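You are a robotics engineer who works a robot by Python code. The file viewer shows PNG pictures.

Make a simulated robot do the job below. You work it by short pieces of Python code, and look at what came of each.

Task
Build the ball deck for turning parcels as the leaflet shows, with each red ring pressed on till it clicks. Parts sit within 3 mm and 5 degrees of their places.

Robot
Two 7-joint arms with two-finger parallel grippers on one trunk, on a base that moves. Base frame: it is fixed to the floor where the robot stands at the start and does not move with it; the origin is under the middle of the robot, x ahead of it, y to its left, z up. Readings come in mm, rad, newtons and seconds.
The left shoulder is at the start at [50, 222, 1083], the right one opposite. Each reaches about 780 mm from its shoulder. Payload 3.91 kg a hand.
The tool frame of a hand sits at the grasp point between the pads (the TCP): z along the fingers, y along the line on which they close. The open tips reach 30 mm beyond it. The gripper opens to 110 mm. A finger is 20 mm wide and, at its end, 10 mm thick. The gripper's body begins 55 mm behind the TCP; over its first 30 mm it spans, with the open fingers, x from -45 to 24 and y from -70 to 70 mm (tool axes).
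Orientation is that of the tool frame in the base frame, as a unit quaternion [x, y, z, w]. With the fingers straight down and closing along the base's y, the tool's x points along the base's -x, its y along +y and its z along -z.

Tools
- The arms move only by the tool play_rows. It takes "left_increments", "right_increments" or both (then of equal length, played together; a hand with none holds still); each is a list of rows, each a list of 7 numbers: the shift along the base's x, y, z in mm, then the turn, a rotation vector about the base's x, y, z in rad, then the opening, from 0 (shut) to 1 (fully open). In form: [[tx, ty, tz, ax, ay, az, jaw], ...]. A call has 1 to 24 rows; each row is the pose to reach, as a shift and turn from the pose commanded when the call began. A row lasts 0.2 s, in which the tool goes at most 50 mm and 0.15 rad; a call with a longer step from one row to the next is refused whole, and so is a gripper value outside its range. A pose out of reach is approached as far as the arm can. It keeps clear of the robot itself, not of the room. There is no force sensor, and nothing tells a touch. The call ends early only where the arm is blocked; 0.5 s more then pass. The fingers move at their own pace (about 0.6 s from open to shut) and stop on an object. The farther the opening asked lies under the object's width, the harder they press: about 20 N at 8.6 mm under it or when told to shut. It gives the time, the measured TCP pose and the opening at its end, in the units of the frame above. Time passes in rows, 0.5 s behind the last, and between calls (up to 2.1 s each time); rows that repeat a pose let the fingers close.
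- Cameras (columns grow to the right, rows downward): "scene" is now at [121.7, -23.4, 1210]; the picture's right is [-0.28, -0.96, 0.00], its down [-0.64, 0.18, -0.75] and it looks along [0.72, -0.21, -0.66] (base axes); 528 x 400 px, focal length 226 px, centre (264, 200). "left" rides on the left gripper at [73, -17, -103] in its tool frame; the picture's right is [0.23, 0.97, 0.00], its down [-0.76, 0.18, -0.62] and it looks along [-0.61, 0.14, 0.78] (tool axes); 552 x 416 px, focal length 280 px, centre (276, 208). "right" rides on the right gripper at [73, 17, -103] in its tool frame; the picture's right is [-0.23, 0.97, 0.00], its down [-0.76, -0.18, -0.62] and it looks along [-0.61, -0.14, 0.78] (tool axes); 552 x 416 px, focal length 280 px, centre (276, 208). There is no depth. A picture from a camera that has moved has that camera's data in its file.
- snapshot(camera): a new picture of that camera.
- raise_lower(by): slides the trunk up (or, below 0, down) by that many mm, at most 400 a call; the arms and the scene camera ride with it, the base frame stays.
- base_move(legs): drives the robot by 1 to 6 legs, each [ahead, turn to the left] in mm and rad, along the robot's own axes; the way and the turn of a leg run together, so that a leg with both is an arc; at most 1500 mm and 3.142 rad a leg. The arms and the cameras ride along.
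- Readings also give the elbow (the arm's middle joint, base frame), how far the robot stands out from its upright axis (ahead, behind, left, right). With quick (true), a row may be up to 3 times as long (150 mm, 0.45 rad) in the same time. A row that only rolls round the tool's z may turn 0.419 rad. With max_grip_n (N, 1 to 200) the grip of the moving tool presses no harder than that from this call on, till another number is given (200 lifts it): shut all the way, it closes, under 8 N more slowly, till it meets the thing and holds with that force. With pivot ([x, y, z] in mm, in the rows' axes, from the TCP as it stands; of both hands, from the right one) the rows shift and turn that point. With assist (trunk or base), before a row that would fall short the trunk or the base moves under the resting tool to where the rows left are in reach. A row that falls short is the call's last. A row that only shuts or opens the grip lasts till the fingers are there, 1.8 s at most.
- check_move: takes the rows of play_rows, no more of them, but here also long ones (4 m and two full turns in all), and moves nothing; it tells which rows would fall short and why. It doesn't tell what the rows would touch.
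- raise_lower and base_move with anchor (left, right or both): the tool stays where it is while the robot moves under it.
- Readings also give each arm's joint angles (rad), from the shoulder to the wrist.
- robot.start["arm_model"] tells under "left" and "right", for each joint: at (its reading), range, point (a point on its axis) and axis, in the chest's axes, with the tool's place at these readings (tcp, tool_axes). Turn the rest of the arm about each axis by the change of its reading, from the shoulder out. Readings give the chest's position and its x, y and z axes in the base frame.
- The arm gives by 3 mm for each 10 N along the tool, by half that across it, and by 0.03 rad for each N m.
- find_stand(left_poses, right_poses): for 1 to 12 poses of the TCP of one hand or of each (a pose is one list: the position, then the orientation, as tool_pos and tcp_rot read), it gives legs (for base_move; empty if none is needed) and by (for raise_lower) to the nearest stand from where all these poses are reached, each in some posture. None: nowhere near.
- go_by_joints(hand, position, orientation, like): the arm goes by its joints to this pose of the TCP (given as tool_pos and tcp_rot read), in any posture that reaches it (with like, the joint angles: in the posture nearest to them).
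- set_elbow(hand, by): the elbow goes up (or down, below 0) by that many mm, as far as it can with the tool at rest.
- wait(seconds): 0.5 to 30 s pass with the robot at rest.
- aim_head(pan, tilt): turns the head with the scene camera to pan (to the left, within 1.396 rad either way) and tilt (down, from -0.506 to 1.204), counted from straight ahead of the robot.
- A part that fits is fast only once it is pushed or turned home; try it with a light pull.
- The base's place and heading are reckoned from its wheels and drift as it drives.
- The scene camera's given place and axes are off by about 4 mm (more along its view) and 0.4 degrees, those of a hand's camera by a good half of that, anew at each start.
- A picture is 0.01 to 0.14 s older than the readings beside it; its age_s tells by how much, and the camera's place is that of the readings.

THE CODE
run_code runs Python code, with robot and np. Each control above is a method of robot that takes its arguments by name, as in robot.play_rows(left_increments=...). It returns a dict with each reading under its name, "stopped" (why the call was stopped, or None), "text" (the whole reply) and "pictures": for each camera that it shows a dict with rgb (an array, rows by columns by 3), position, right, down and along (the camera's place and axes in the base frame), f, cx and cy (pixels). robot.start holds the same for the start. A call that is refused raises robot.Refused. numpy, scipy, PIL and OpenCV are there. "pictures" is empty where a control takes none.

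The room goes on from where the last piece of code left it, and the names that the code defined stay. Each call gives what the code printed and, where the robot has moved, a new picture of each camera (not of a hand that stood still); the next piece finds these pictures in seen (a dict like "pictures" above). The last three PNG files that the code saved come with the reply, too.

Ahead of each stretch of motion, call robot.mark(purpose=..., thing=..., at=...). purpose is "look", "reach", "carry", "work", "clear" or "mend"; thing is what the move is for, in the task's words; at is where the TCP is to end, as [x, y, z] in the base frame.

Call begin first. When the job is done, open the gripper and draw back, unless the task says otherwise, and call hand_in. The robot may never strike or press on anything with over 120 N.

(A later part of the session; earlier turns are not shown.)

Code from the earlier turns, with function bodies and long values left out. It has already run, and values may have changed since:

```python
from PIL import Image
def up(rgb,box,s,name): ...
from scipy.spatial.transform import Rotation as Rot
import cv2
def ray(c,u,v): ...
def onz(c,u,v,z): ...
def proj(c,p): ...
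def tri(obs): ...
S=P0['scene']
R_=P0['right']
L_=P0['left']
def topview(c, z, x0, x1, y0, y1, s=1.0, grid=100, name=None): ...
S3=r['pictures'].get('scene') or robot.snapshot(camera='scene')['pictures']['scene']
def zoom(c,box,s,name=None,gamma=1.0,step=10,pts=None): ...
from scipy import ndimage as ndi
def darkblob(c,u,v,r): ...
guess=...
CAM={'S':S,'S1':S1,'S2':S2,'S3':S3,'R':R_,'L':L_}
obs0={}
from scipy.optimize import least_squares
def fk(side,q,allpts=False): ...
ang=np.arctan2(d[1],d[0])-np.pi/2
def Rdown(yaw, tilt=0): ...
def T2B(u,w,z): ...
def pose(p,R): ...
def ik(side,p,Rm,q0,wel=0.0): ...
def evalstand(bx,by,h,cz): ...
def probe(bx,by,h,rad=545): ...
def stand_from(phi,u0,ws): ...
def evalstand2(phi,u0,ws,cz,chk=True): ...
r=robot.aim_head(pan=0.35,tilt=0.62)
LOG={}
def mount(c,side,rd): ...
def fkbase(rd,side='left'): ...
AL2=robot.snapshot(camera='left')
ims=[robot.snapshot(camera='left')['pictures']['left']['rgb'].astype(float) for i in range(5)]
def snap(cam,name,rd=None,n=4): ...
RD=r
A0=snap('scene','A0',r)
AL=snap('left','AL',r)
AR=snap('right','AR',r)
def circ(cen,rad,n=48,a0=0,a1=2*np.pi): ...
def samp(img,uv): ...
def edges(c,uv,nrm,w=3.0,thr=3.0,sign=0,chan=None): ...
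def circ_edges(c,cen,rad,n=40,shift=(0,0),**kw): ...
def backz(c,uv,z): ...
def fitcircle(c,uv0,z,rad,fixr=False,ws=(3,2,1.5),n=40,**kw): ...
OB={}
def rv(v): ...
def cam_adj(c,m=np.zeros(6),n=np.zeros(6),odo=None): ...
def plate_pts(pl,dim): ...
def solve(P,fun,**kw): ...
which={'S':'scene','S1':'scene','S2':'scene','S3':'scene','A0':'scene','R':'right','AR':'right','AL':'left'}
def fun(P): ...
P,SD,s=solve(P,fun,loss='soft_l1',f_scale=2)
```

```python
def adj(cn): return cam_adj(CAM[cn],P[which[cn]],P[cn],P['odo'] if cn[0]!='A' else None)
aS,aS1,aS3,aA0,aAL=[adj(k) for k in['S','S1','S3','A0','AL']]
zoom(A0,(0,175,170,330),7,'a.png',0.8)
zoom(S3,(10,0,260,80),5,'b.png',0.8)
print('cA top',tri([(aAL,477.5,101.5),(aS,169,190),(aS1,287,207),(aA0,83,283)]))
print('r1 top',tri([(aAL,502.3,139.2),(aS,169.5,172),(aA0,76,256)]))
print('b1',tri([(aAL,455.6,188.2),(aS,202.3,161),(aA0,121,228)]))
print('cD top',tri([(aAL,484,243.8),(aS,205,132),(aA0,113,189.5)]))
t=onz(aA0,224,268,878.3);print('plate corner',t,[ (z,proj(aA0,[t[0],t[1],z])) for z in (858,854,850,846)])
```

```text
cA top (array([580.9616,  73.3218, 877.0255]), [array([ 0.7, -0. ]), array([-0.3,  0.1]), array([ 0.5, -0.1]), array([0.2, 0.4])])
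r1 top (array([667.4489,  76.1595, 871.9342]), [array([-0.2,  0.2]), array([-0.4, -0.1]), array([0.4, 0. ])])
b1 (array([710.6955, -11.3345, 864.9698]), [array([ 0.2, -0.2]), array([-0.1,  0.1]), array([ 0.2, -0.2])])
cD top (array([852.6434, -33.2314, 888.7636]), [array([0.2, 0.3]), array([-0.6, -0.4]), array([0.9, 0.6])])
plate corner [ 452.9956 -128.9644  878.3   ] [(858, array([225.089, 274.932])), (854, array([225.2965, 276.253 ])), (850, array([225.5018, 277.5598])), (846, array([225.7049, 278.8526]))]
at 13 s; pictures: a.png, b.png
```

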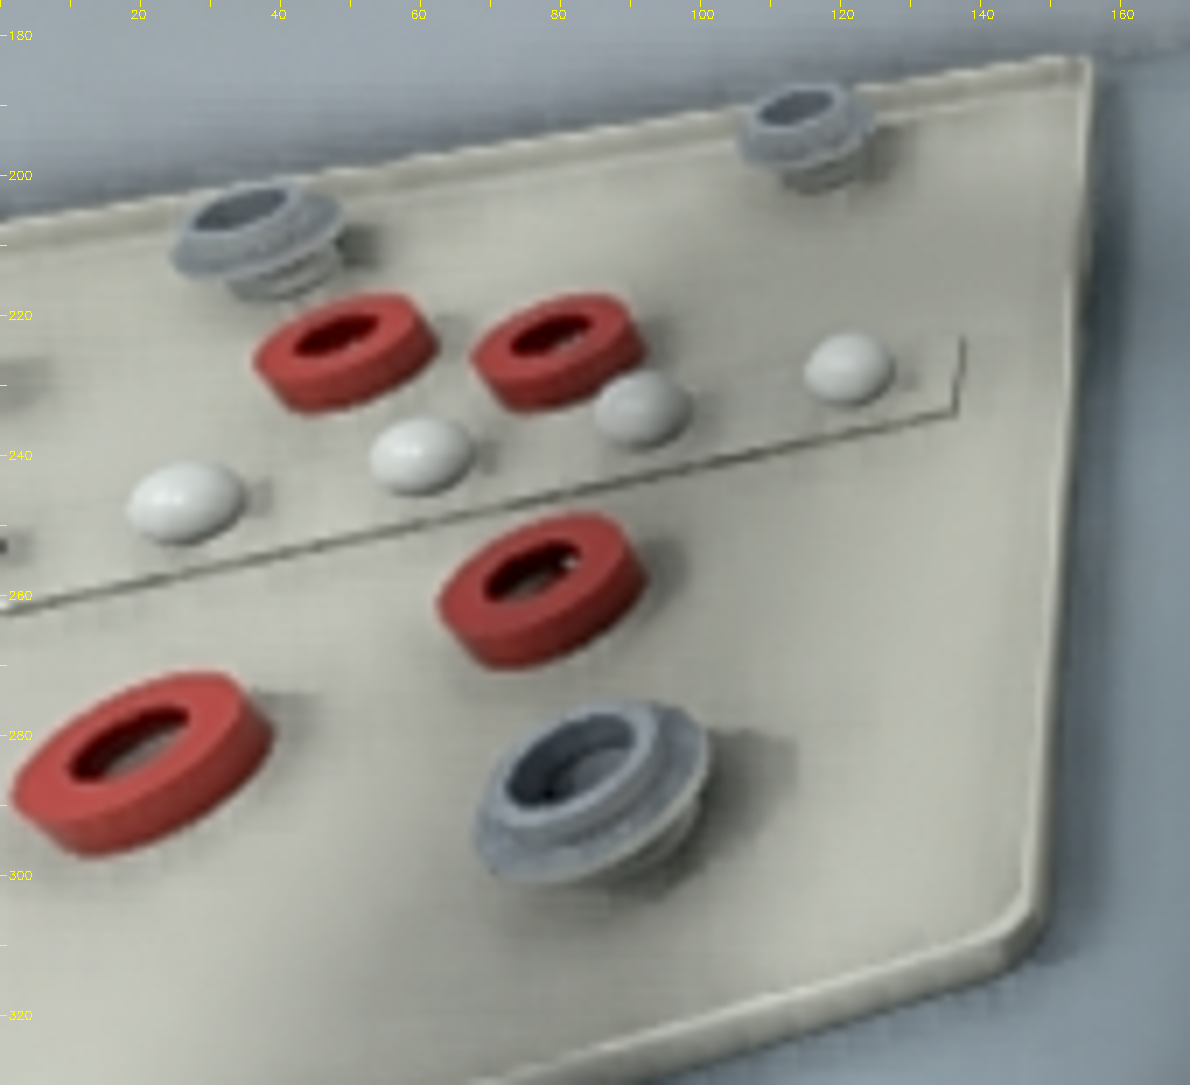

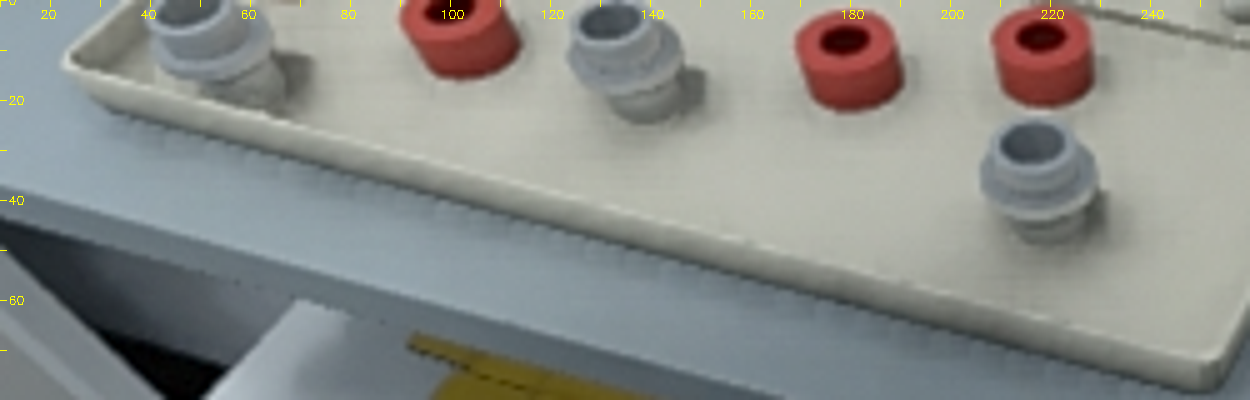

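```python
CMD=dict(p=np.array([345.3,-80.7,1167.2]),R=Rdown(-1.038),jaw=1.0)
HIST=[]
def path_rows(wps,v=220.,acc=500.,vend=None,blend=40.,jawspan=(0,1),minrows=1):
    # wps: list of (pos, Rot or None, jaw or None); corners are rounded, speed is ramped
    Pp=[CMD['p']];Rr=[CMD['R']];J=[CMD['jaw']]
    for p,R,j in wps:
        Pp.append(np.array(p,float));Rr.append(R if R is not None else Rr[-1]);J.append(j if j is not None else J[-1])
    X=np.array([np.r_[p,(R*CMD['R'].inv()).as_rotvec(),j] for p,R,j in zip(Pp,Rr,J)])
    ln=lambda d:np.maximum(np.maximum(np.linalg.norm(d[...,:3],axis=-1),330*np.linalg.norm(d[...,3:6],axis=-1)),1e-6)
    pts=[X[0]]
    bl=np.broadcast_to(blend,(max(len(X)-2,0),))
    for i in range(1,len(X)-1):
        la,lb=ln(X[i]-X[i-1]),ln(X[i+1]-X[i])
        a=X[i]+(X[i-1]-X[i])*min(bl[i-1]/la,.5);b=X[i]+(X[i+1]-X[i])*min(bl[i-1]/lb,.5)
        for t in np.linspace(0,1,12): pts.append((1-t)**2*a+2*t*(1-t)*X[i]+t*t*b)
    pts.append(X[-1]);pts=np.array(pts);s=np.r_[0,np.cumsum(ln(np.diff(pts,axis=0)))];Lt=s[-1]
    ss=np.linspace(0,Lt,400);vv=np.minimum(v,np.minimum(np.sqrt(2*acc*ss+15**2),np.sqrt(2*(vend or acc)*(Lt-ss)+10**2)))
    tt=np.r_[0,np.cumsum(np.diff(ss)/(.5*(vv[1:]+vv[:-1])))];n=max(int(np.ceil(tt[-1]/.2)),minrows)
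    sk=np.interp(np.arange(1,n+1)/n*tt[-1],tt,ss)
    Y=np.array([np.interp(sk,s,pts[:,k]) for k in range(7)]).T;Y[:,:3]-=CMD['p'];Y[:,6]=np.clip(Y[:,6],0,1)
    return Y
def play(Y,**kw):
    global RD
    Y=np.asarray(Y,float);assert len(Y)<=24,len(Y)
    r=robot.play_rows(left_increments=Y.tolist(),**kw)
    CMD['p']=CMD['p']+Y[-1,:3];CMD['R']=Rot.from_rotvec(Y[-1,3:6])*CMD['R'];CMD['jaw']=Y[-1,6]
    r['cmd']=dict(CMD);RD=r;HIST.append({k:v for k,v in r.items() if k!='pictures'})
    e=np.array(r['left_tool_pos'])-CMD['p'];er=(Rot.from_quat(r['left_tcp_rot'])*CMD['R'].inv()).as_rotvec()
    print('t',r['time'],'n',len(Y),'pos',r['left_tool_pos'],'err',e.round(1),er.round(3),'grip',r['left_grip_width'],'elbow',r['left_elbow'],'chest z',r['chest position'][2],'STOP' if r['stopped'] else '',r['stopped'] or '')
    return r
def check(Y):
    t=robot.check_move(left_increments=np.asarray(Y,float).tolist())['text'];print(t);return t
def go(wps,chk=True,kw={},**k):
    Y=path_rows(wps,**k)
    if chk:
        t=robot.check_move(left_increments=Y.tolist())['text']
        if 'short' in t and 'no row' not in t.lower(): print('CHECK',t);raise RuntimeError('short')
    return play(Y,**kw)
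YAW=-0.372
Y=path_rows([([500,-20,1040],Rdown(YAW),0.9)]);print(Y.round(2));check(Y)
```

```text
[[   9.04    3.55   -7.43    0.      0.      0.04    0.99]
 [  31.97   12.54  -26.29    0.      0.      0.14    0.98]
 [  62.7    24.6   -51.55    0.      0.      0.27    0.96]
 [  93.46   36.67  -76.85    0.      0.      0.4     0.94]
 [ 124.13   48.71 -102.06    0.      0.      0.53    0.92]
 [ 146.36   57.43 -120.34    0.      0.      0.63    0.91]
 [ 154.7    60.7  -127.2     0.      0.      0.67    0.9 ]]
every row is in reach
at 13 s; pictures: scene
```

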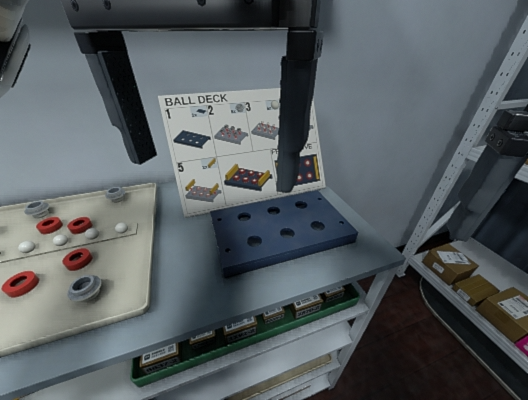

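```python
robot.mark(purpose="reach",thing="first grey cup",at=[580,73,905])
r=go([([505,-15,1030],Rdown(YAW),0.9)])
print(r['left_joint angles'],r['pictures'].keys())
V1=snap('left','V1',r);V1s=snap('scene','V1s',r)
zoom(V1,(0,0,552,300),2,'a.png',0.8,step=20)
zoom(V1s,(150,85,340,225),6,'b.png',0.9)
```

```text
t 15.1 n 7 pos [507.6, -15.7, 1026.9] err [ 2.6 -0.7 -3.1] [0.004 0.001 0.004] grip 99.3 elbow [619.5, 232.2, 1121.2] chest z 1082.9  
[2.04, 1.353, -1.513, 2.307, -1.133, 1.878, -1.445] dict_keys([])
at 15 s; pictures: scene, left, a.png, b.png
```

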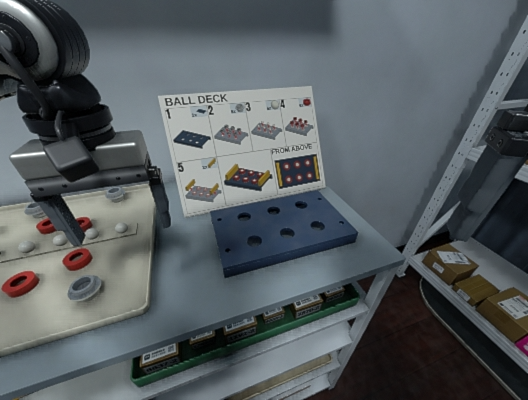

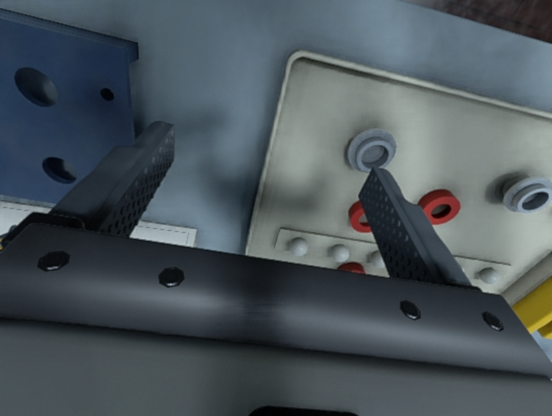

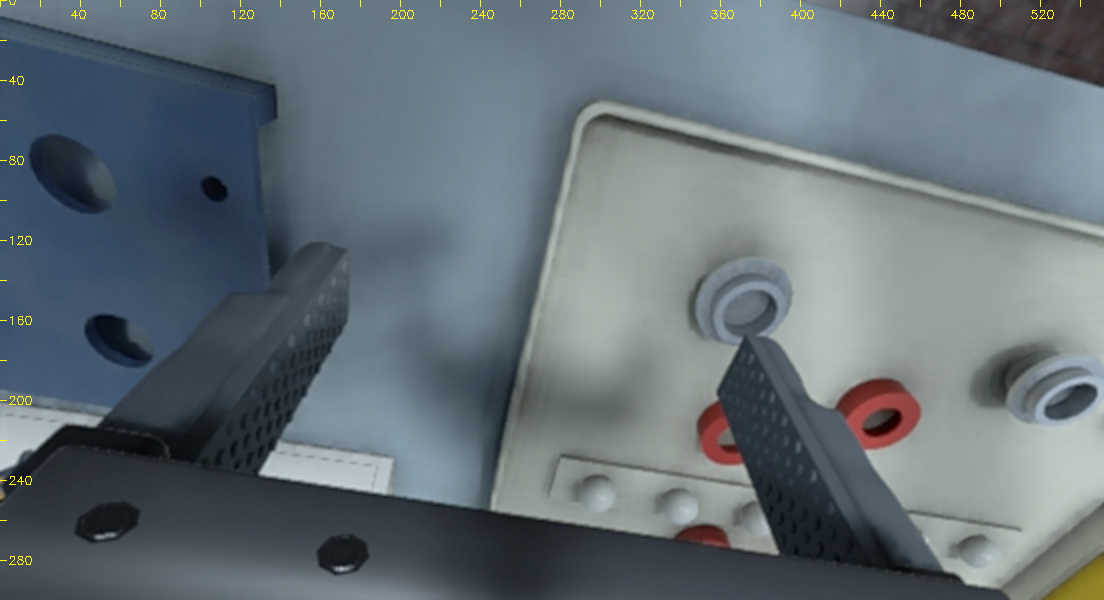

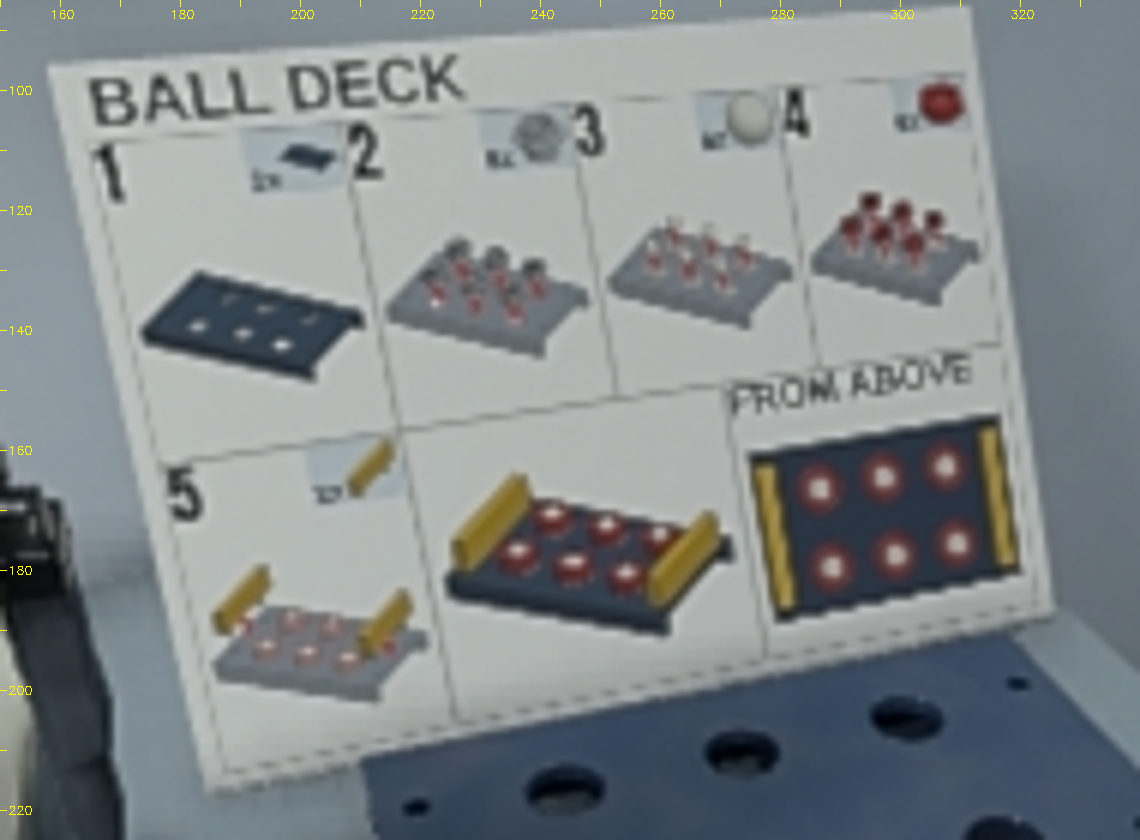

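```python
print(V1['position'],V1['age_s'],mount(V1,'left',RD)[0],fkbase(RD)[0])
c=robot.snapshot(camera='left')['pictures']['left'];print(c['position'],mount(c,'left',RD)[0])
r2=robot.wait(seconds=0.5);print(r2['left_tool_pos'],r2['left_tcp_rot'],r2['left_joint angles'],r2['chest position'],r2['time'],fkbase(r2)[0],CMD['p'],CMD['R'].as_quat())
V1b=snap('left','V1b',r2);print(V1b['position'],mount(V1b,'left',r2)[0])
for c in (V1,V1b): print(fitcircle(c,(107,94),878,4.5)['uv'],fitcircle(c,(36,86),878,15.3)['uv'])
```

```text
[ 432.5   -5.2 1129.3] 0.023 [  74.1235  -16.8638 -102.2611] [ 506.7867  -15.8008 1026.09  ]
[ 432.5   -5.2 1129.3] [  74.1235  -16.8638 -102.2611]
[507.4, -15.7, 1027.1] [0.183, 0.983, 0.002, 0.0] [2.042, 1.353, -1.513, 2.307, -1.133, 1.88, -1.445] [118.4, 80.8, 1082.9] 15.6 [ 507.1239  -15.5635 1026.5524] [ 505.  -15. 1030.] [0.1849 0.9828 0.     0.    ]
[ 432.3   -5.2 1129.4] [  73.9222  -16.8264 -102.3129]
[107.1778  94.6798] [36.6061 87.9313]
[107.4935  94.7239] [37.0514 88.1458]
at 16 s; pictures: scene
```

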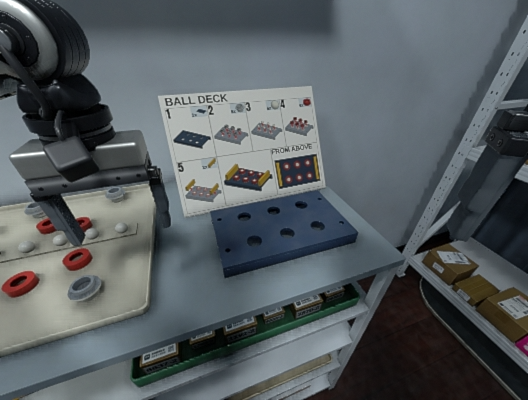

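```python
V1=V1b;CAM['V1']=V1;which['V1']='left';P['V1']=np.zeros(6)
for k,uv in {'h00':(37,88),'p00':(107.4,94.7),'h10':(59,170)}.items():
    OB['V1',k]=f=fitcircle(V1,uv,878,15.3 if k[0]=='h' else 4.6,ws=(2.5,1.5,1.2));print(k,f['cen'],f['r'],f['rms'],f['n'])
def adj(cn): return cam_adj(CAM[cn],P[which[cn]],P[cn],P['odo'] if cn in('S','S1','S2','S3','R') else None)
def fun(P):
    res=[];pts=plate_pts(P['pl'],P['dim'])
    for cn,w in which.items():
        c=cam_adj(CAM[cn],P[w],P[cn],P['odo'] if cn in('S','S1','S2','S3','R') else None)
        for (a,k),f in OB.items():
            if a==cn: res+=list((proj(c,pts[k] if k in pts else P[k])-f['uv'])/f.get('sd',0.15))
        res+=list(P[cn]/np.array([.7,.7,.7,.003,.003,.003]))
    res+=list(P['scene']/[3,3,5,.006,.006,.006]);res+=list(P['left']/[2,2,3,.004,.004,.004]);res+=list(P['right']/[2,2,3,.004,.004,.004])
    res+=list(P['odo']/[10,10,.02])
    return np.array(res)
for cn,uv in [('V1',(374.5,155.5)),('AL',(477.5,101.5)),('A0',(82,283.5))]:
    OB[cn,'cA']=f=fitcircle(CAM[cn],uv,881,13,ws=(1.5,1.2),sign=1);print(cn,f['cen'],f['r'],f['rms'],f['n']);f['sd']=.25
P['cA']=[580,73,881]
P,SD,s=solve(P,fun,loss='soft_l1',f_scale=2)
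for k in ['pl','dim','left','scene','cA','V1']: print(k,P[k],SD[k])
zoom(V1,(335,115,415,185),12,'a.png',0.8,pts=OB['V1','cA']['e'])
```

```text
h00 [ 472.2414 -215.9528  878.    ] 16.11458476071615 0.16807935383062683 40
p00 [ 485.7947 -159.3319  878.    ] 5.327691173776174 0.0538847883374449 40
h10 [ 550.3858 -246.4629  878.    ] 15.93136184769064 0.21114154604134114 39
V1 [578.4009  74.0011 881.    ] 13.118047127263432 0.1402760582083307 38
AL [577.7795  77.3314 881.    ] 12.833956327419386 0.0663294554539877 40
A0 [581.156   81.4353 881.    ] 12.689301966076739 0.08592814339474084 40
pl [ 487.4508 -301.4877  873.3448   -0.3727] [2.0836 2.2855 2.5234 0.003 ]
dim [ 74.9728  84.107  265.8961  99.8417] [0.4023 0.4861 1.4072 0.5903]
left [ 0.2354  1.2003  5.4165  0.0013 -0.0002  0.0026] [1.2209 1.3342 1.8415 0.0027 0.0027 0.0028]
scene [5.5039 0.4148 0.7956 0.001  0.0064 0.0014] [1.1335 1.1781 1.4946 0.0019 0.0022 0.0024]
cA [582.7126  74.3199 876.6339] [2.7002 1.5459 3.1135]
V1 [-0.1518  0.4786  0.0311 -0.0003  0.0006 -0.0001] [0.6703 0.6848 0.633  0.0023 0.0025 0.0022]
at 16 s; pictures: a.png
```

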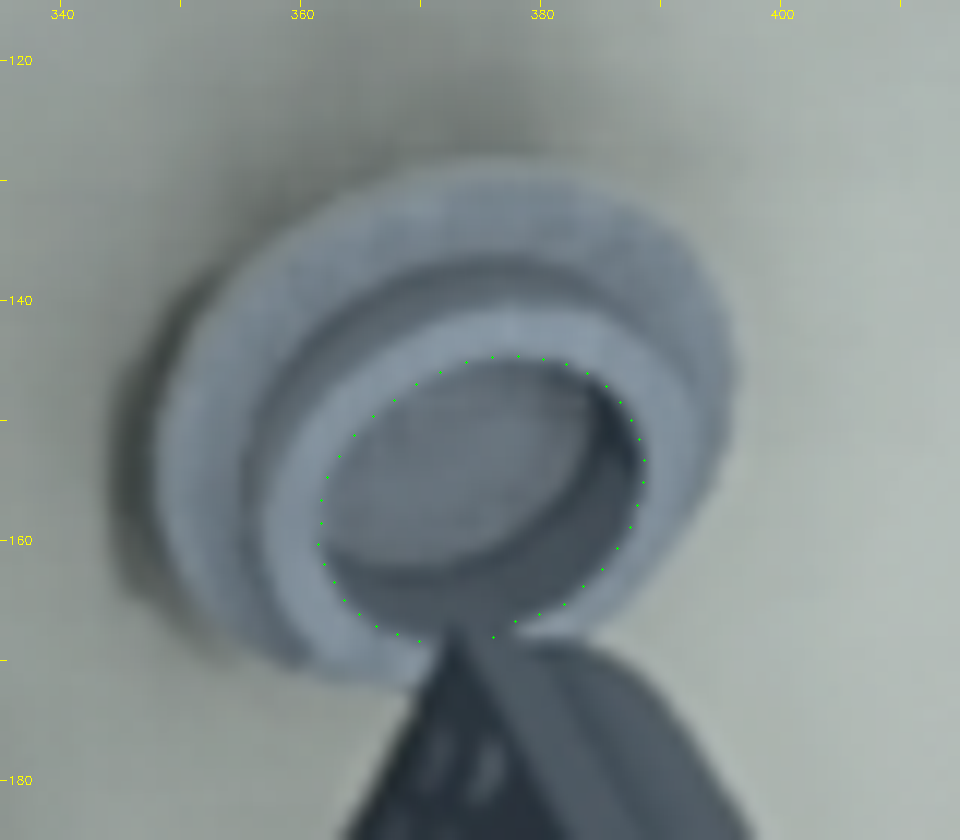

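```python
r=go([([578,75,950],Rdown(YAW),0.6)],v=180)
print(r['left_joint angles'],fkbase(r)[0])
V2=snap('left','V2',r);print(mount(V2,'left',r)[0])
zoom(V2,(130,60,430,280),4,'a.png',0.8,step=20)
```

```text
t 17.5 n 6 pos [579.3, 76.1, 949.8] err [ 1.3  1.1 -0.2] [0.001 0.006 0.002] grip 66.3 elbow [554.8, 351.2, 1058.0] chest z 1081.5  
[1.929, 1.859, -1.618, 2.349, -1.426, 1.852, -1.96] [578.4718  74.5012 950.34  ]
[  72.4137  -17.1376 -103.1559]
at 18 s; pictures: scene, left, a.png
```

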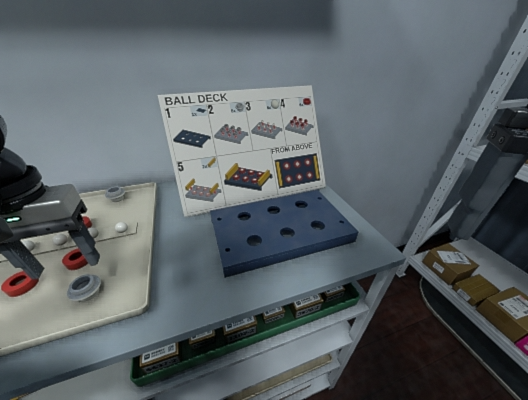

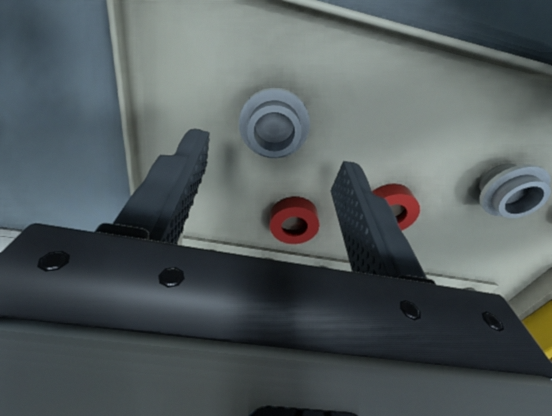

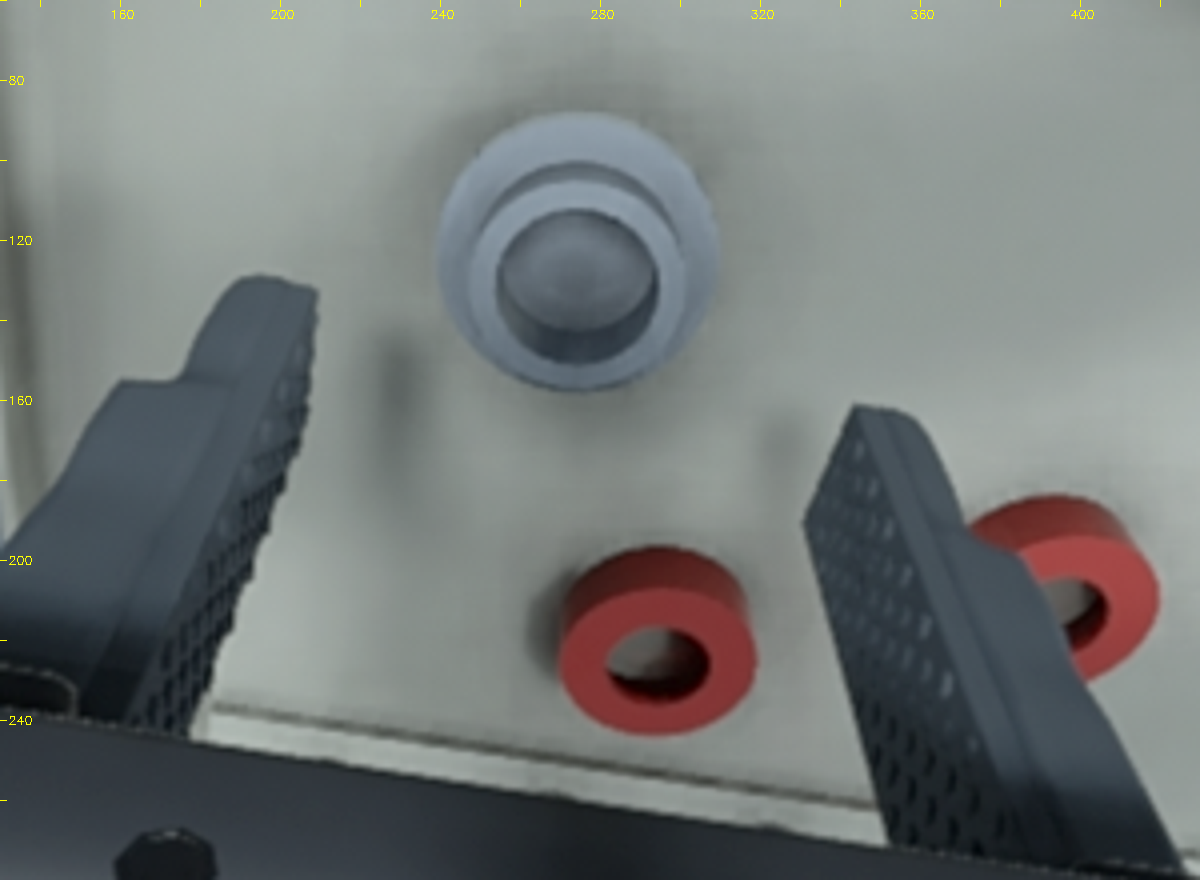

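```python
ay=np.array([0.2268,0.9739,0.0]);al=np.array([-0.6080,0.1416,0.7812]);al/=np.linalg.norm(al);ay-=al*(ay@al);ay/=np.linalg.norm(ay)
M0=np.array([ay,np.cross(al,ay),al]).T;m0=np.array([73.3,-17.0,-103.0]);print(M0)
def fused(c):
    rd=c['rd'];R1=Rot.from_quat(rd['left_tcp_rot']);p1=np.array(rd['left_tool_pos'])
    p2,T=fkbase(rd);R2=Rot.from_matrix(T)
    R3=Rot.from_matrix(np.array([c['right'],c['down'],c['along']]).T@M0.T);p3=c['position']-R3.apply(m0)
    R=Rot.concatenate([R1,R2,R3]).mean()
    return (p1+p2+p3)/3,R.as_matrix(),np.array([p1,p2,p3]),np.array([(a*R.inv()).as_rotvec() for a in(R1,R2,R3)])
L_['rd']=robot.start
for c in (L_,AL,V1,V2):
    p,R,a,b=fused(c);print(p,(a-p).round(1).tolist(),(b*1000).round(1).tolist())
ims=[np.hstack([zoom(c,(u-20,v-12,u+20,v+48),7,gamma=.6) for u,v in uv]) for c,uv in[(AL,[(158,122),(378,170)]),(V1,[(170,124),(368,168)]),(V2,[(205,132),(340,162)])]]
Image.fromarray(np.vstack([np.hstack(ims[:2]),np.hstack([ims[2],ims[2]*0])])).save('a.png')
zoom(V2,(230,80,320,170),12,'b.png',0.9)
```

```text
[[ 0.2268 -0.7608 -0.608 ]
 [ 0.9739  0.1772  0.1416]
 [-0.     -0.6243  0.7812]]
[ 254.6165  115.2341 1166.5653] [[-0.5, -0.8, 0.0], [0.4, -0.1, -0.3], [0.1, 1.0, 0.3]] [[1.6, 0.8, -1.4], [0.8, -1.5, -0.0], [-2.5, 0.8, 1.5]]
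[ 346.0661  -79.7624 1166.7404] [[-1.1, -1.0, 0.9], [0.6, -0.8, -0.4], [0.4, 1.8, -0.5]] [[-1.2, -0.4, -0.4], [1.4, -0.2, -0.1], [-0.2, 0.6, 0.5]]
[ 507.0771  -15.5786 1026.652 ] [[0.3, -0.1, 0.4], [0.0, 0.0, -0.1], [-0.4, 0.1, -0.3]] [[0.3, -0.1, -0.0], [0.1, -1.4, 1.4], [-0.3, 1.5, -1.4]]
[579.2715  75.3593 950.0279] [[0.0, 0.7, -0.2], [-0.8, -0.9, 0.3], [0.8, 0.1, -0.1]] [[0.8, 0.2, 0.2], [-0.5, -0.8, 0.3], [-0.4, 0.5, -0.5]]
at 18 s; pictures: a.png, b.png
```

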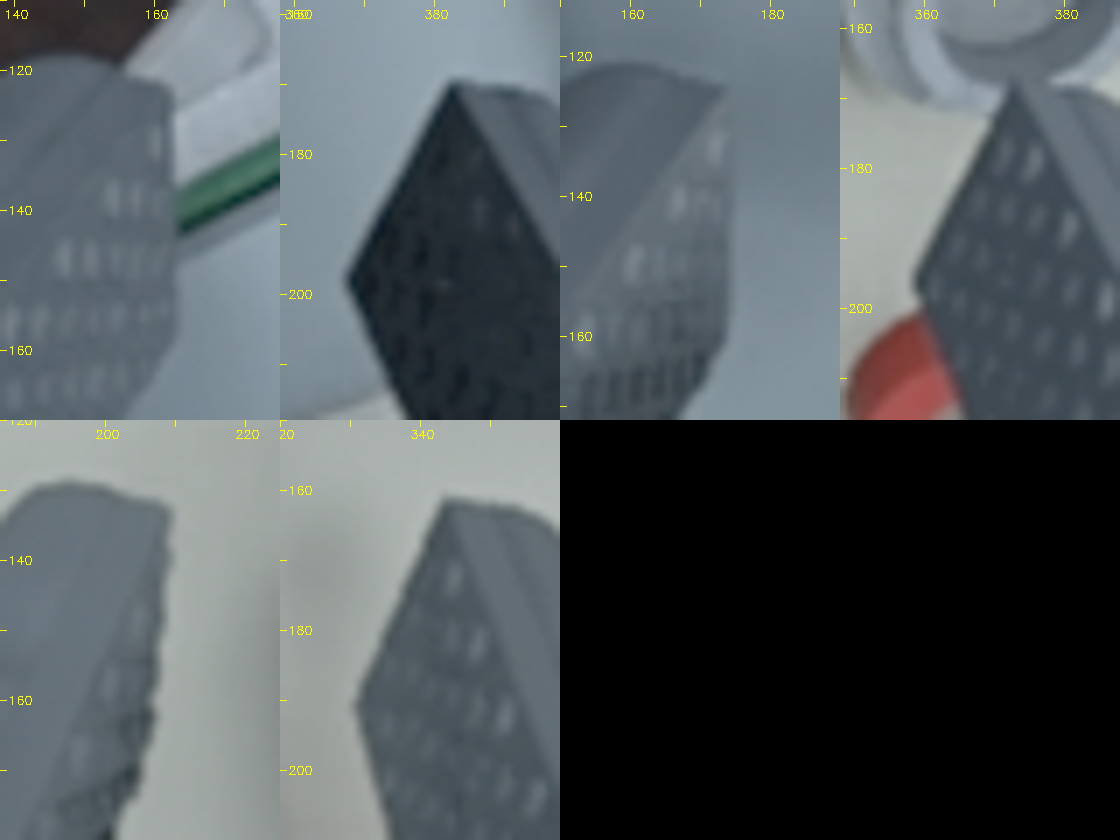

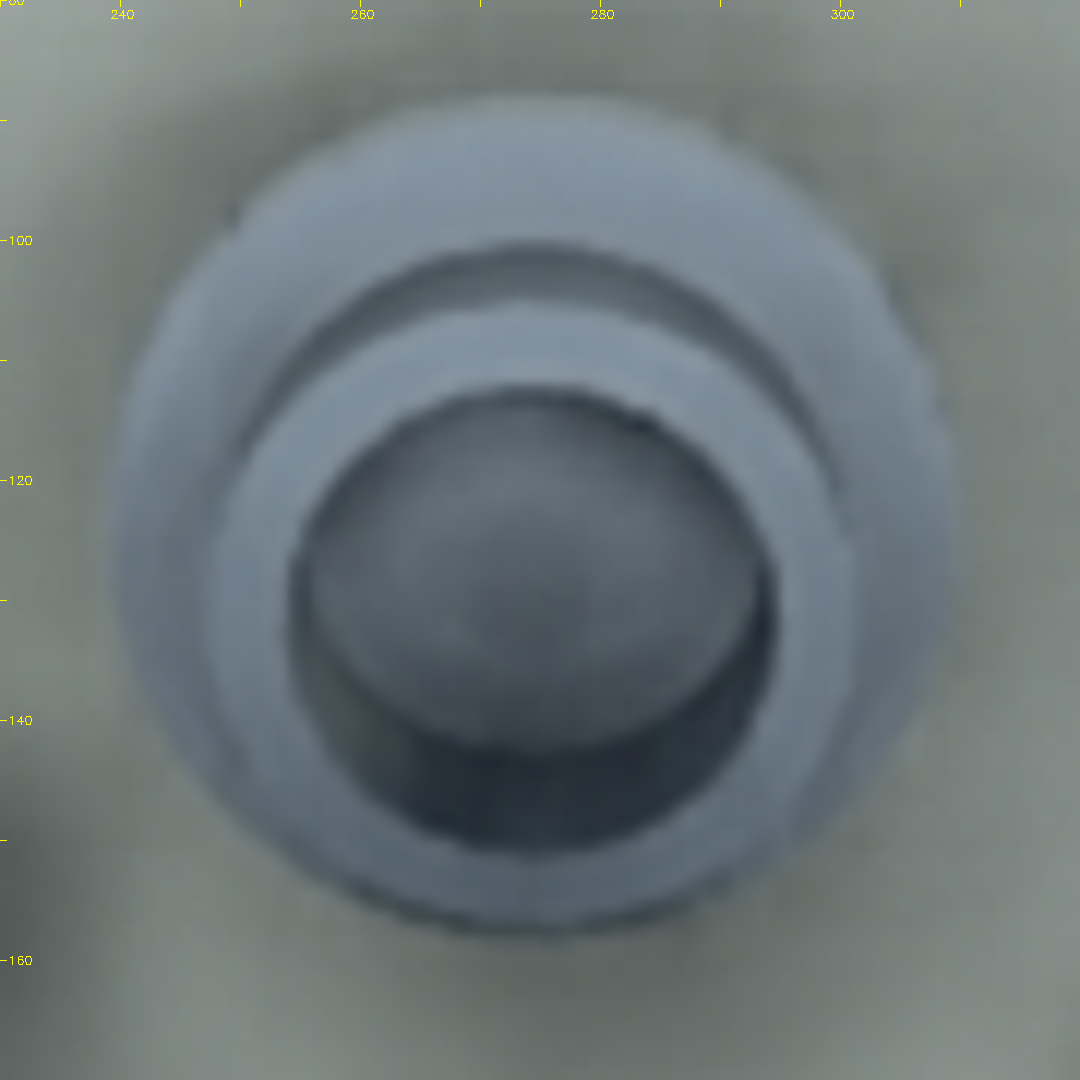

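```python
FING=[(110.3,1,-1,162.4,122.4),(110.3,-1,-1,163.5,157.9),(110.3,1,1,382.6,169.6),(110.3,-1,1,367.4,198.1),
(99.3,1,-1,174,124.4),(99.3,1,1,372.9,166.9),(99.3,-1,1,358.6,196.4),(66.3,1,-1,209.6,132.4),(66.3,1,1,343.3,161.1),(66.3,-1,1,330.7,191)]
def toolcam(m):
    R=M0@rv(m[3:6]);return dict(position=m0+m[:3],right=R[:,0],down=R[:,1],along=R[:,2],f=280.3*(1+m[6]),cx=276.,cy=208.)
def handcam(c,m,n=np.zeros(6)):
    if 'fz' not in c: c['fz']=fused(c)[:2]
    p,R=c['fz'];p=p+n[:3];R=rv(n[3:])@R;t=toolcam(m);d=dict(c)
    d.update(position=p+R@t['position'],right=R@t['right'],down=R@t['down'],along=R@t['along'],f=t['f'],tp=p,tR=R);return d
OLD=('S','S1','S2','S3','R')
def getcam(cn,P):
    w=which[cn]
    if w=='left': return handcam(CAM[cn],P['lm'],P[cn])
    return cam_adj(CAM[cn],P[w],P[cn],P['odo'] if cn in OLD else None)
def fun(P):
    res=[];pts=plate_pts(P['pl'],P['dim'])
    for cn,w in which.items():
        c=getcam(cn,P)
        for (a,k),f in OB.items():
            if a==cn: res+=list((proj(c,pts[k] if k in pts else P[k])-f['uv'])/f.get('sd',0.15))
        res+=list(P[cn]/(np.array([.7,.7,.7,.003,.003,.003]) if w!='left' else np.array([.5,.5,.5,.0012,.0012,.0012])))
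    t=toolcam(P['lm']);fg=P['fg']
    for w,sx,sy,u,v in FING: res+=list((proj(t,[sx*(10+fg[0]),sy*(w/2+fg[1]),30+fg[2]])-[u,v])/0.4)
    res+=list(fg/[.5,.3,.5]);res+=list(P['lm']/[2,2,3,.004,.004,.004,.003])
    res+=list(P['scene']/[3,3,5,.006,.006,.006]);res+=list(P['right']/[2,2,3,.004,.004,.004])
    res+=list(P['odo']/[10,10,.02])
    return np.array(res)
P.pop('left');P['lm']=np.zeros(7);P['fg']=np.zeros(3)
def addview(c):
    cn=c['name'];CAM[cn]=c;which[cn]=c['cam'];P[cn]=np.zeros(6)
V2['name']='V2';addview(V2)
OB['V2','cA']=f=fitcircle(V2,(274.5,131.5),877,13.3,ws=(2,1.5,1.2),sign=1);print(f['cen'],f['r'],f['rms'],f['n'])
for cn,uv in [('V2',(294.3,225.5)),('AL',(502.3,139.2)),('A0',(76,256.5))]:
    OB[cn,'r1']=f=fitcircle(CAM[cn],uv,864,10.5,ws=(1.5,1.2),chan=(1,-.5,-.5));print(cn,f['cen'],f['r'],f['rms'],f['n']);f['sd']=.25
P['r1']=[670,76,864]
for cn,uv in [('V2',(523,199.5)),('V1',(536,198.5))]:
    OB[cn,'cB']=f=fitcircle(CAM[cn],uv,877,13.3,ws=(2.5,1.5,1.2),sign=1);print(cn,f['cen'],f['r'],f['rms'],f['n']);f['sd']=.25
P['cB']=[660,255,877]
P,SD,s=solve(P,fun,loss='soft_l1',f_scale=2)
for k in ['pl','dim','lm','fg','scene','cA','cB','r1','V1','V2','AL']: print(k,P[k],SD[k])
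print(np.sqrt(np.mean(s.fun**2)),np.abs(s.fun).max())
t=toolcam(P['lm']);fg=P['fg']
print([(proj(t,[sx*(10+fg[0]),sy*(w/2+fg[1]),30+fg[2]])-[u,v]).round(1) for w,sx,sy,u,v in FING])
```

```text
[580.9398  74.2362 877.    ] 13.564946369408666 0.08549669205042332 40
V2 [677.4694  78.6712 864.    ] 11.186411713515147 0.3229134426566388 37
AL [675.8625  82.0589 864.    ] 10.635482430434083 0.14261823393854772 40
A0 [679.3507  86.4912 864.    ] 10.18434528573562 0.13335070318184533 40
V2 [664.1316 260.092  877.    ] 13.32358901688007 0.09460281934311152 40
V1 [663.2573 259.5193 877.    ] 13.041079465934324 0.061172819893174565 40
pl [ 487.6163 -301.6609  871.4646   -0.3697] [0.9498 1.1795 1.4821 0.0016]
dim [ 75.0733  84.1647 266.2146  99.9147] [0.2784 0.333  0.965  0.4148]
lm [-2.6325  1.1987  5.1674  0.0018  0.0006  0.0007  0.0017] [0.5516 0.3123 0.9345 0.0019 0.0017 0.0012 0.0022]
fg [-0.404   0.8318 -0.2239] [0.0955 0.28   0.4994]
scene [5.8    1.1459 1.7032 0.0003 0.0056 0.0003] [0.9138 0.9752 1.0155 0.0018 0.0019 0.0021]
cA [581.5528  74.6501 875.1391] [0.8853 0.4291 1.5531]
cB [666.6193 260.7183 871.2264] [14.3584 15.9881 15.9522]
r1 [678.6312  78.9236 859.4652] [1.9618 0.5411 2.1569]
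V1 [-0.3265  0.1009 -0.0219 -0.0004  0.0004 -0.0004] [0.4038 0.3826 0.4259 0.001  0.0011 0.001 ]
V2 [ 0.0952 -0.0651  0.0239 -0.     -0.      0.    ] [0.4226 0.4281 0.4612 0.0012 0.0012 0.0011]
AL [ 0.3001 -0.1097  0.1079  0.0005 -0.0008  0.0001] [0.4473 0.4392 0.4521 0.0011 0.0011 0.001 ]
0.46043241687823094 2.7726953491963635
[array([-0.1, -0.1]), array([-0.5,  0.1]), array([ 0.2, -0.3]), array([-0.1, -0.1]), array([0.4, 0.5]), array([0.2, 0.4]), array([-0.4, -0.1]), array([0.2, 0. ]), array([ 0. , -0.2]), array([-0.2, -0.2])]
at 18 s; pictures: none, as the robot has not moved
```

```python
def fitaxis(views,cen,r0,z0,ws=(2.5,1.5,1.2),**kw):
    # radius and height of a circle about a known vertical axis; views: (cam, a0, a1) angles about z measured from the direction to the camera
    r,z=r0,z0
    for w in ws:
        E=[]
        for c,a0,a1 in views:
            e,ok,b=circ_edges(c,[cen[0],cen[1],z],r,n=72,w=w,**kw)
            t=np.degrees(np.linspace(0,2*np.pi,72,endpoint=False)-np.arctan2(*(c['position']-cen)[1::-1]));t=np.abs((t+180)%360-180)
            E.append((c,e[ok&(t>=a0)&(t<=a1)]))
        f=lambda x:np.concatenate([np.linalg.norm(backz(c,e,x[1])[:,:2]-cen[:2],axis=1)-x[0] for c,e in E])
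        s=least_squares(f,[r,z],loss='soft_l1',f_scale=.15);r,z=s.x
    return round(r,2),round(z-cen[2],2),round(np.median(np.abs(s.fun)),3),E
v2,v1,a0=getcam('V2',P),getcam('V1',P),getcam('A0',P)
cA=P['cA'];cB=backz(v2,OB['V2','cB']['uv'],cA[2])[0]
o=[]
for nm,vw,r0,dz,kw in [('inner',[(v2,0,180)],13.3,0,dict(sign=1)),('boss top',[(v2,0,80),(v1,0,80)],17.3,0,dict(sign=-1)),('boss foot',[(v2,0,70),(v1,0,70)],17.3,-9,dict(sign=1)),('flange',[(v2,0,130)],24,-9,dict(chan=(1,0.3,-1.3))),('floor',[(v2,110,180),(v1,110,180)],13.3,-14,dict(sign=-1))]:
    a=fitaxis(vw,cA,r0,cA[2]+dz,thr=1,**kw);print(nm,a[:3]);o.append(a[3][0][1])
r1=P['r1']
for nm,vw,r0,dz,kw in [('ring in',[(v2,90,180)],11,0,dict(chan=(1,-.5,-.5))),('ring top',[(v2,0,180)],21,0,dict(chan=(-1,.5,.5))),('ring foot',[(v2,0,80)],21,-16,dict(chan=(-1,.5,.5)))]:
    a=fitaxis(vw,r1,r0,r1[2]+dz,thr=1,**kw);print(nm,a[:3]);o.append(a[3][0][1])
zoom(V2,(230,80,330,250),7,'a.png',0.9,pts=np.vstack(o))
def cupdraw(c,cen,spec): return np.vstack([proj(c,circ(cen+[0,0,dz],r,36)) for r,dz in spec])
zoom(A0,(60,268,112,310),20,'b.png',0.9,pts=cupdraw(a0,cA,[(13.3,0),(24,-9),(15,-30)]))
zoom(S,(152,180,188,208),28,'c.png',0.9,pts=cupdraw(getcam('S',P),cA,[(13.3,0),(24,-9),(15,-30)]))
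```

```text
inner (np.float64(13.29), np.float64(-0.03), np.float64(0.035))
boss top (np.float64(17.47), np.float64(-0.03), np.float64(0.085))
boss foot (np.float64(17.59), np.float64(-9.44), np.float64(0.067))
flange (np.float64(24.04), np.float64(-10.51), np.float64(0.039))
floor (np.float64(13.04), np.float64(-12.89), np.float64(0.068))
ring in (np.float64(11.48), np.float64(-0.77), np.float64(0.34))
ring top (np.float64(22.33), np.float64(0.28), np.float64(0.078))
ring foot (np.float64(21.92), np.float64(-14.82), np.float64(0.12))
at 18 s; pictures: a.png, b.png, c.png
```

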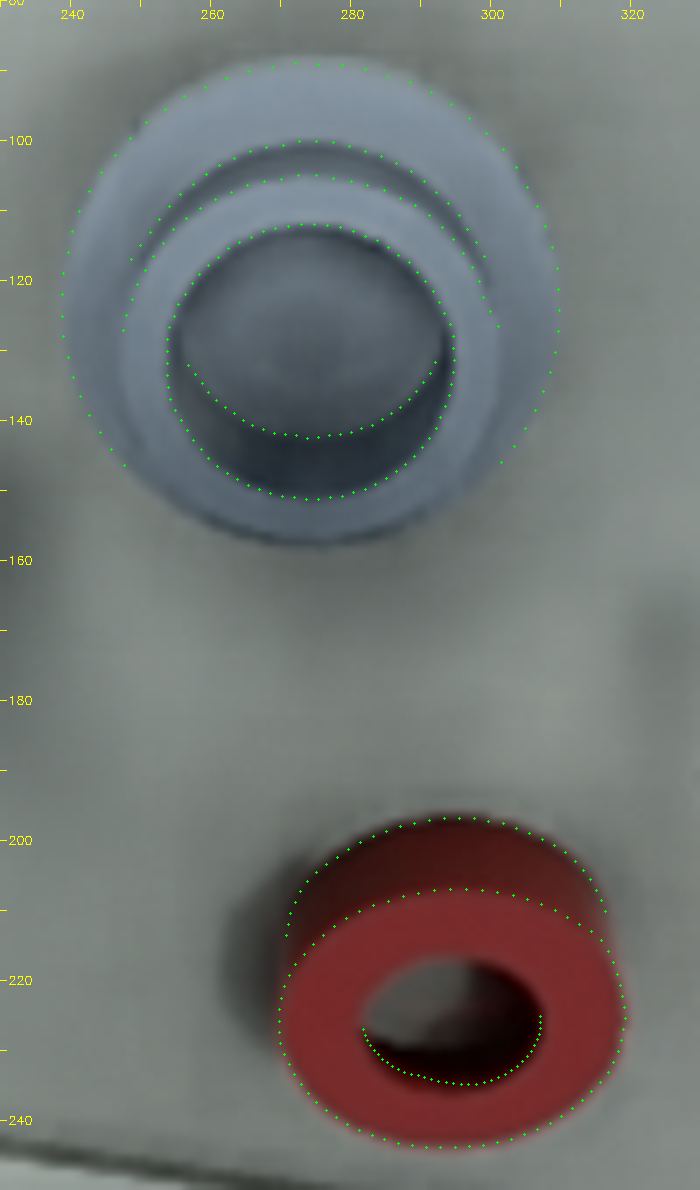

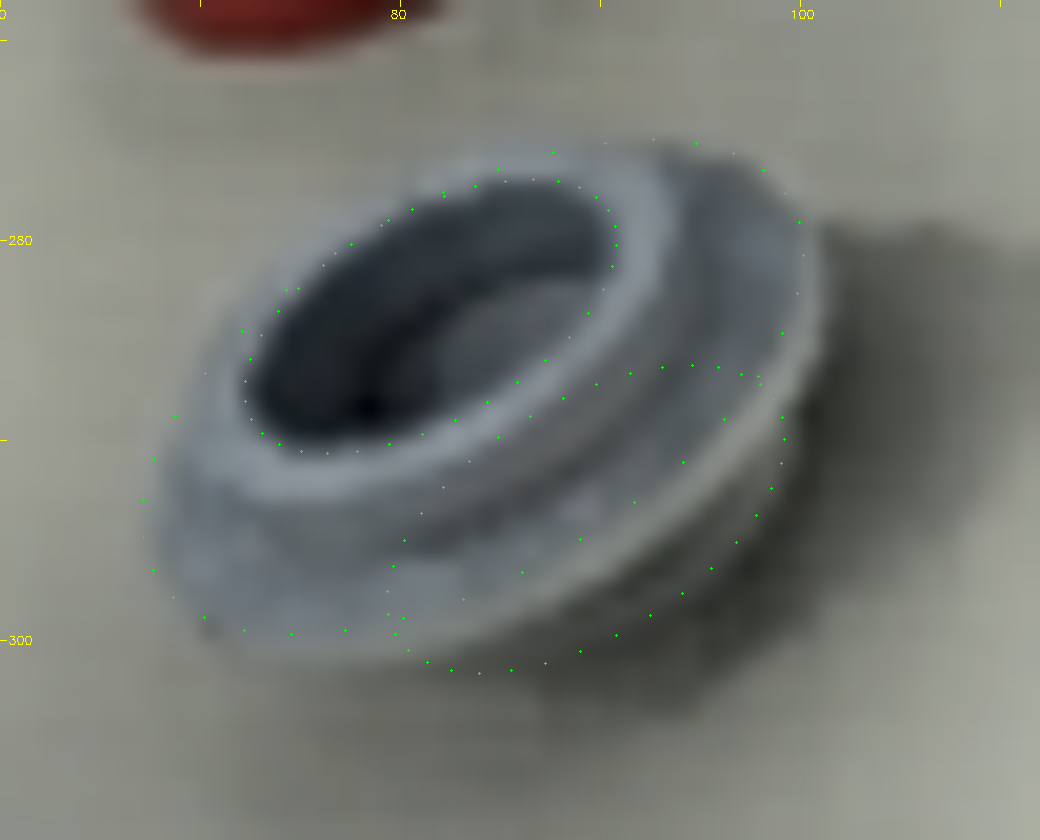

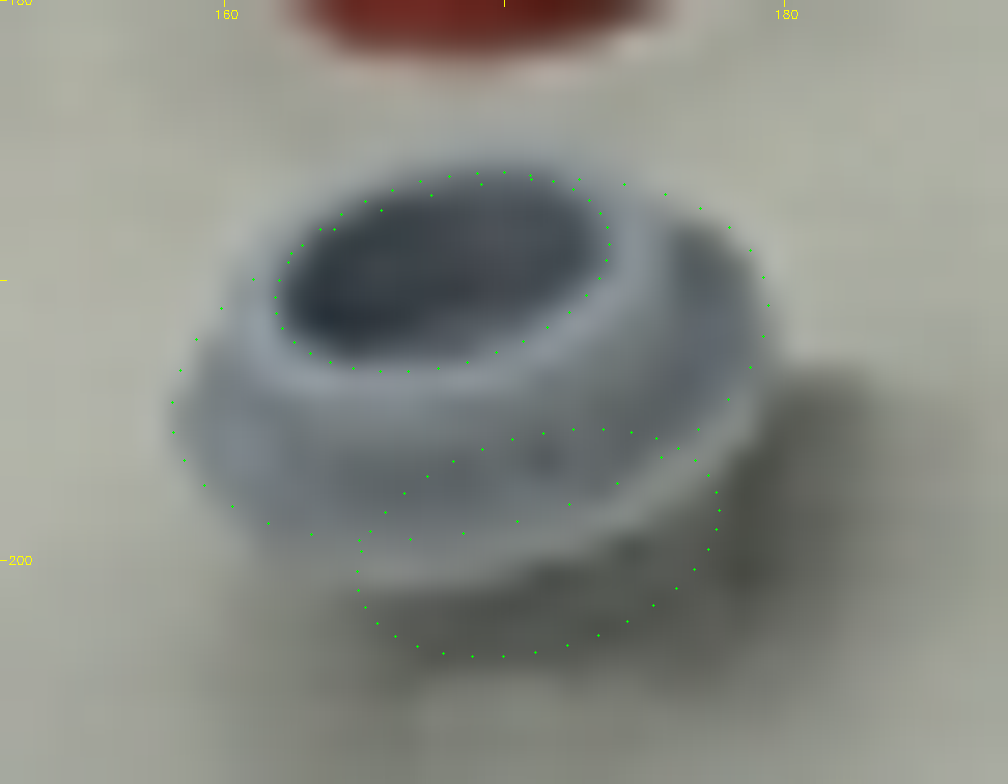

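```python
def tipz(): return 30+P['fg'][2]
def offs(c): return c['fz'][0]-c['rd']['cmd']['p']
V2['rd']['cmd']=dict(CMD)
print(offs(V2))
tgt=np.array([cA[0],cA[1],cA[2]-8+30])
robot.mark(purpose="reach",thing="first grey cup",at=tgt.tolist())
r=go([(tgt-offs(V2)+[0,0,20],None,0.5),(tgt-offs(V2),None,0.47)],v=120,vend=200,blend=15)
G1=snap('left','G1',r);g=handcam(G1,P['lm']);print(g['tp'],offs(G1))
f=fitcircle(g,proj(g,cA),cA[2],13.3,sign=1);print(f['cen'],f['r'],f['rms'],f['n'])
def inTool(g,p): return g['tR'].T@(p-g['tp'])
zoom(G1,(170,100,400,290),5,'a.png',0.8,pts=f['e'])
```

```text
[1.2715 0.3593 0.0279]
t 18.7 n 4 pos [580.5, 73.4, 896.4] err [ 0.2 -0.9 -0.7] [ 0.     0.002 -0.   ] grip 52.4 elbow [546.6, 359.5, 1057.7] chest z 1081.7  
[580.7625  73.6795 896.803 ] [ 0.4811 -0.6113 -0.3081]
[581.0305  74.0613 875.1391] 13.281012661236065 0.1285207602986695 40
at 19 s; pictures: scene, left, a.png
```

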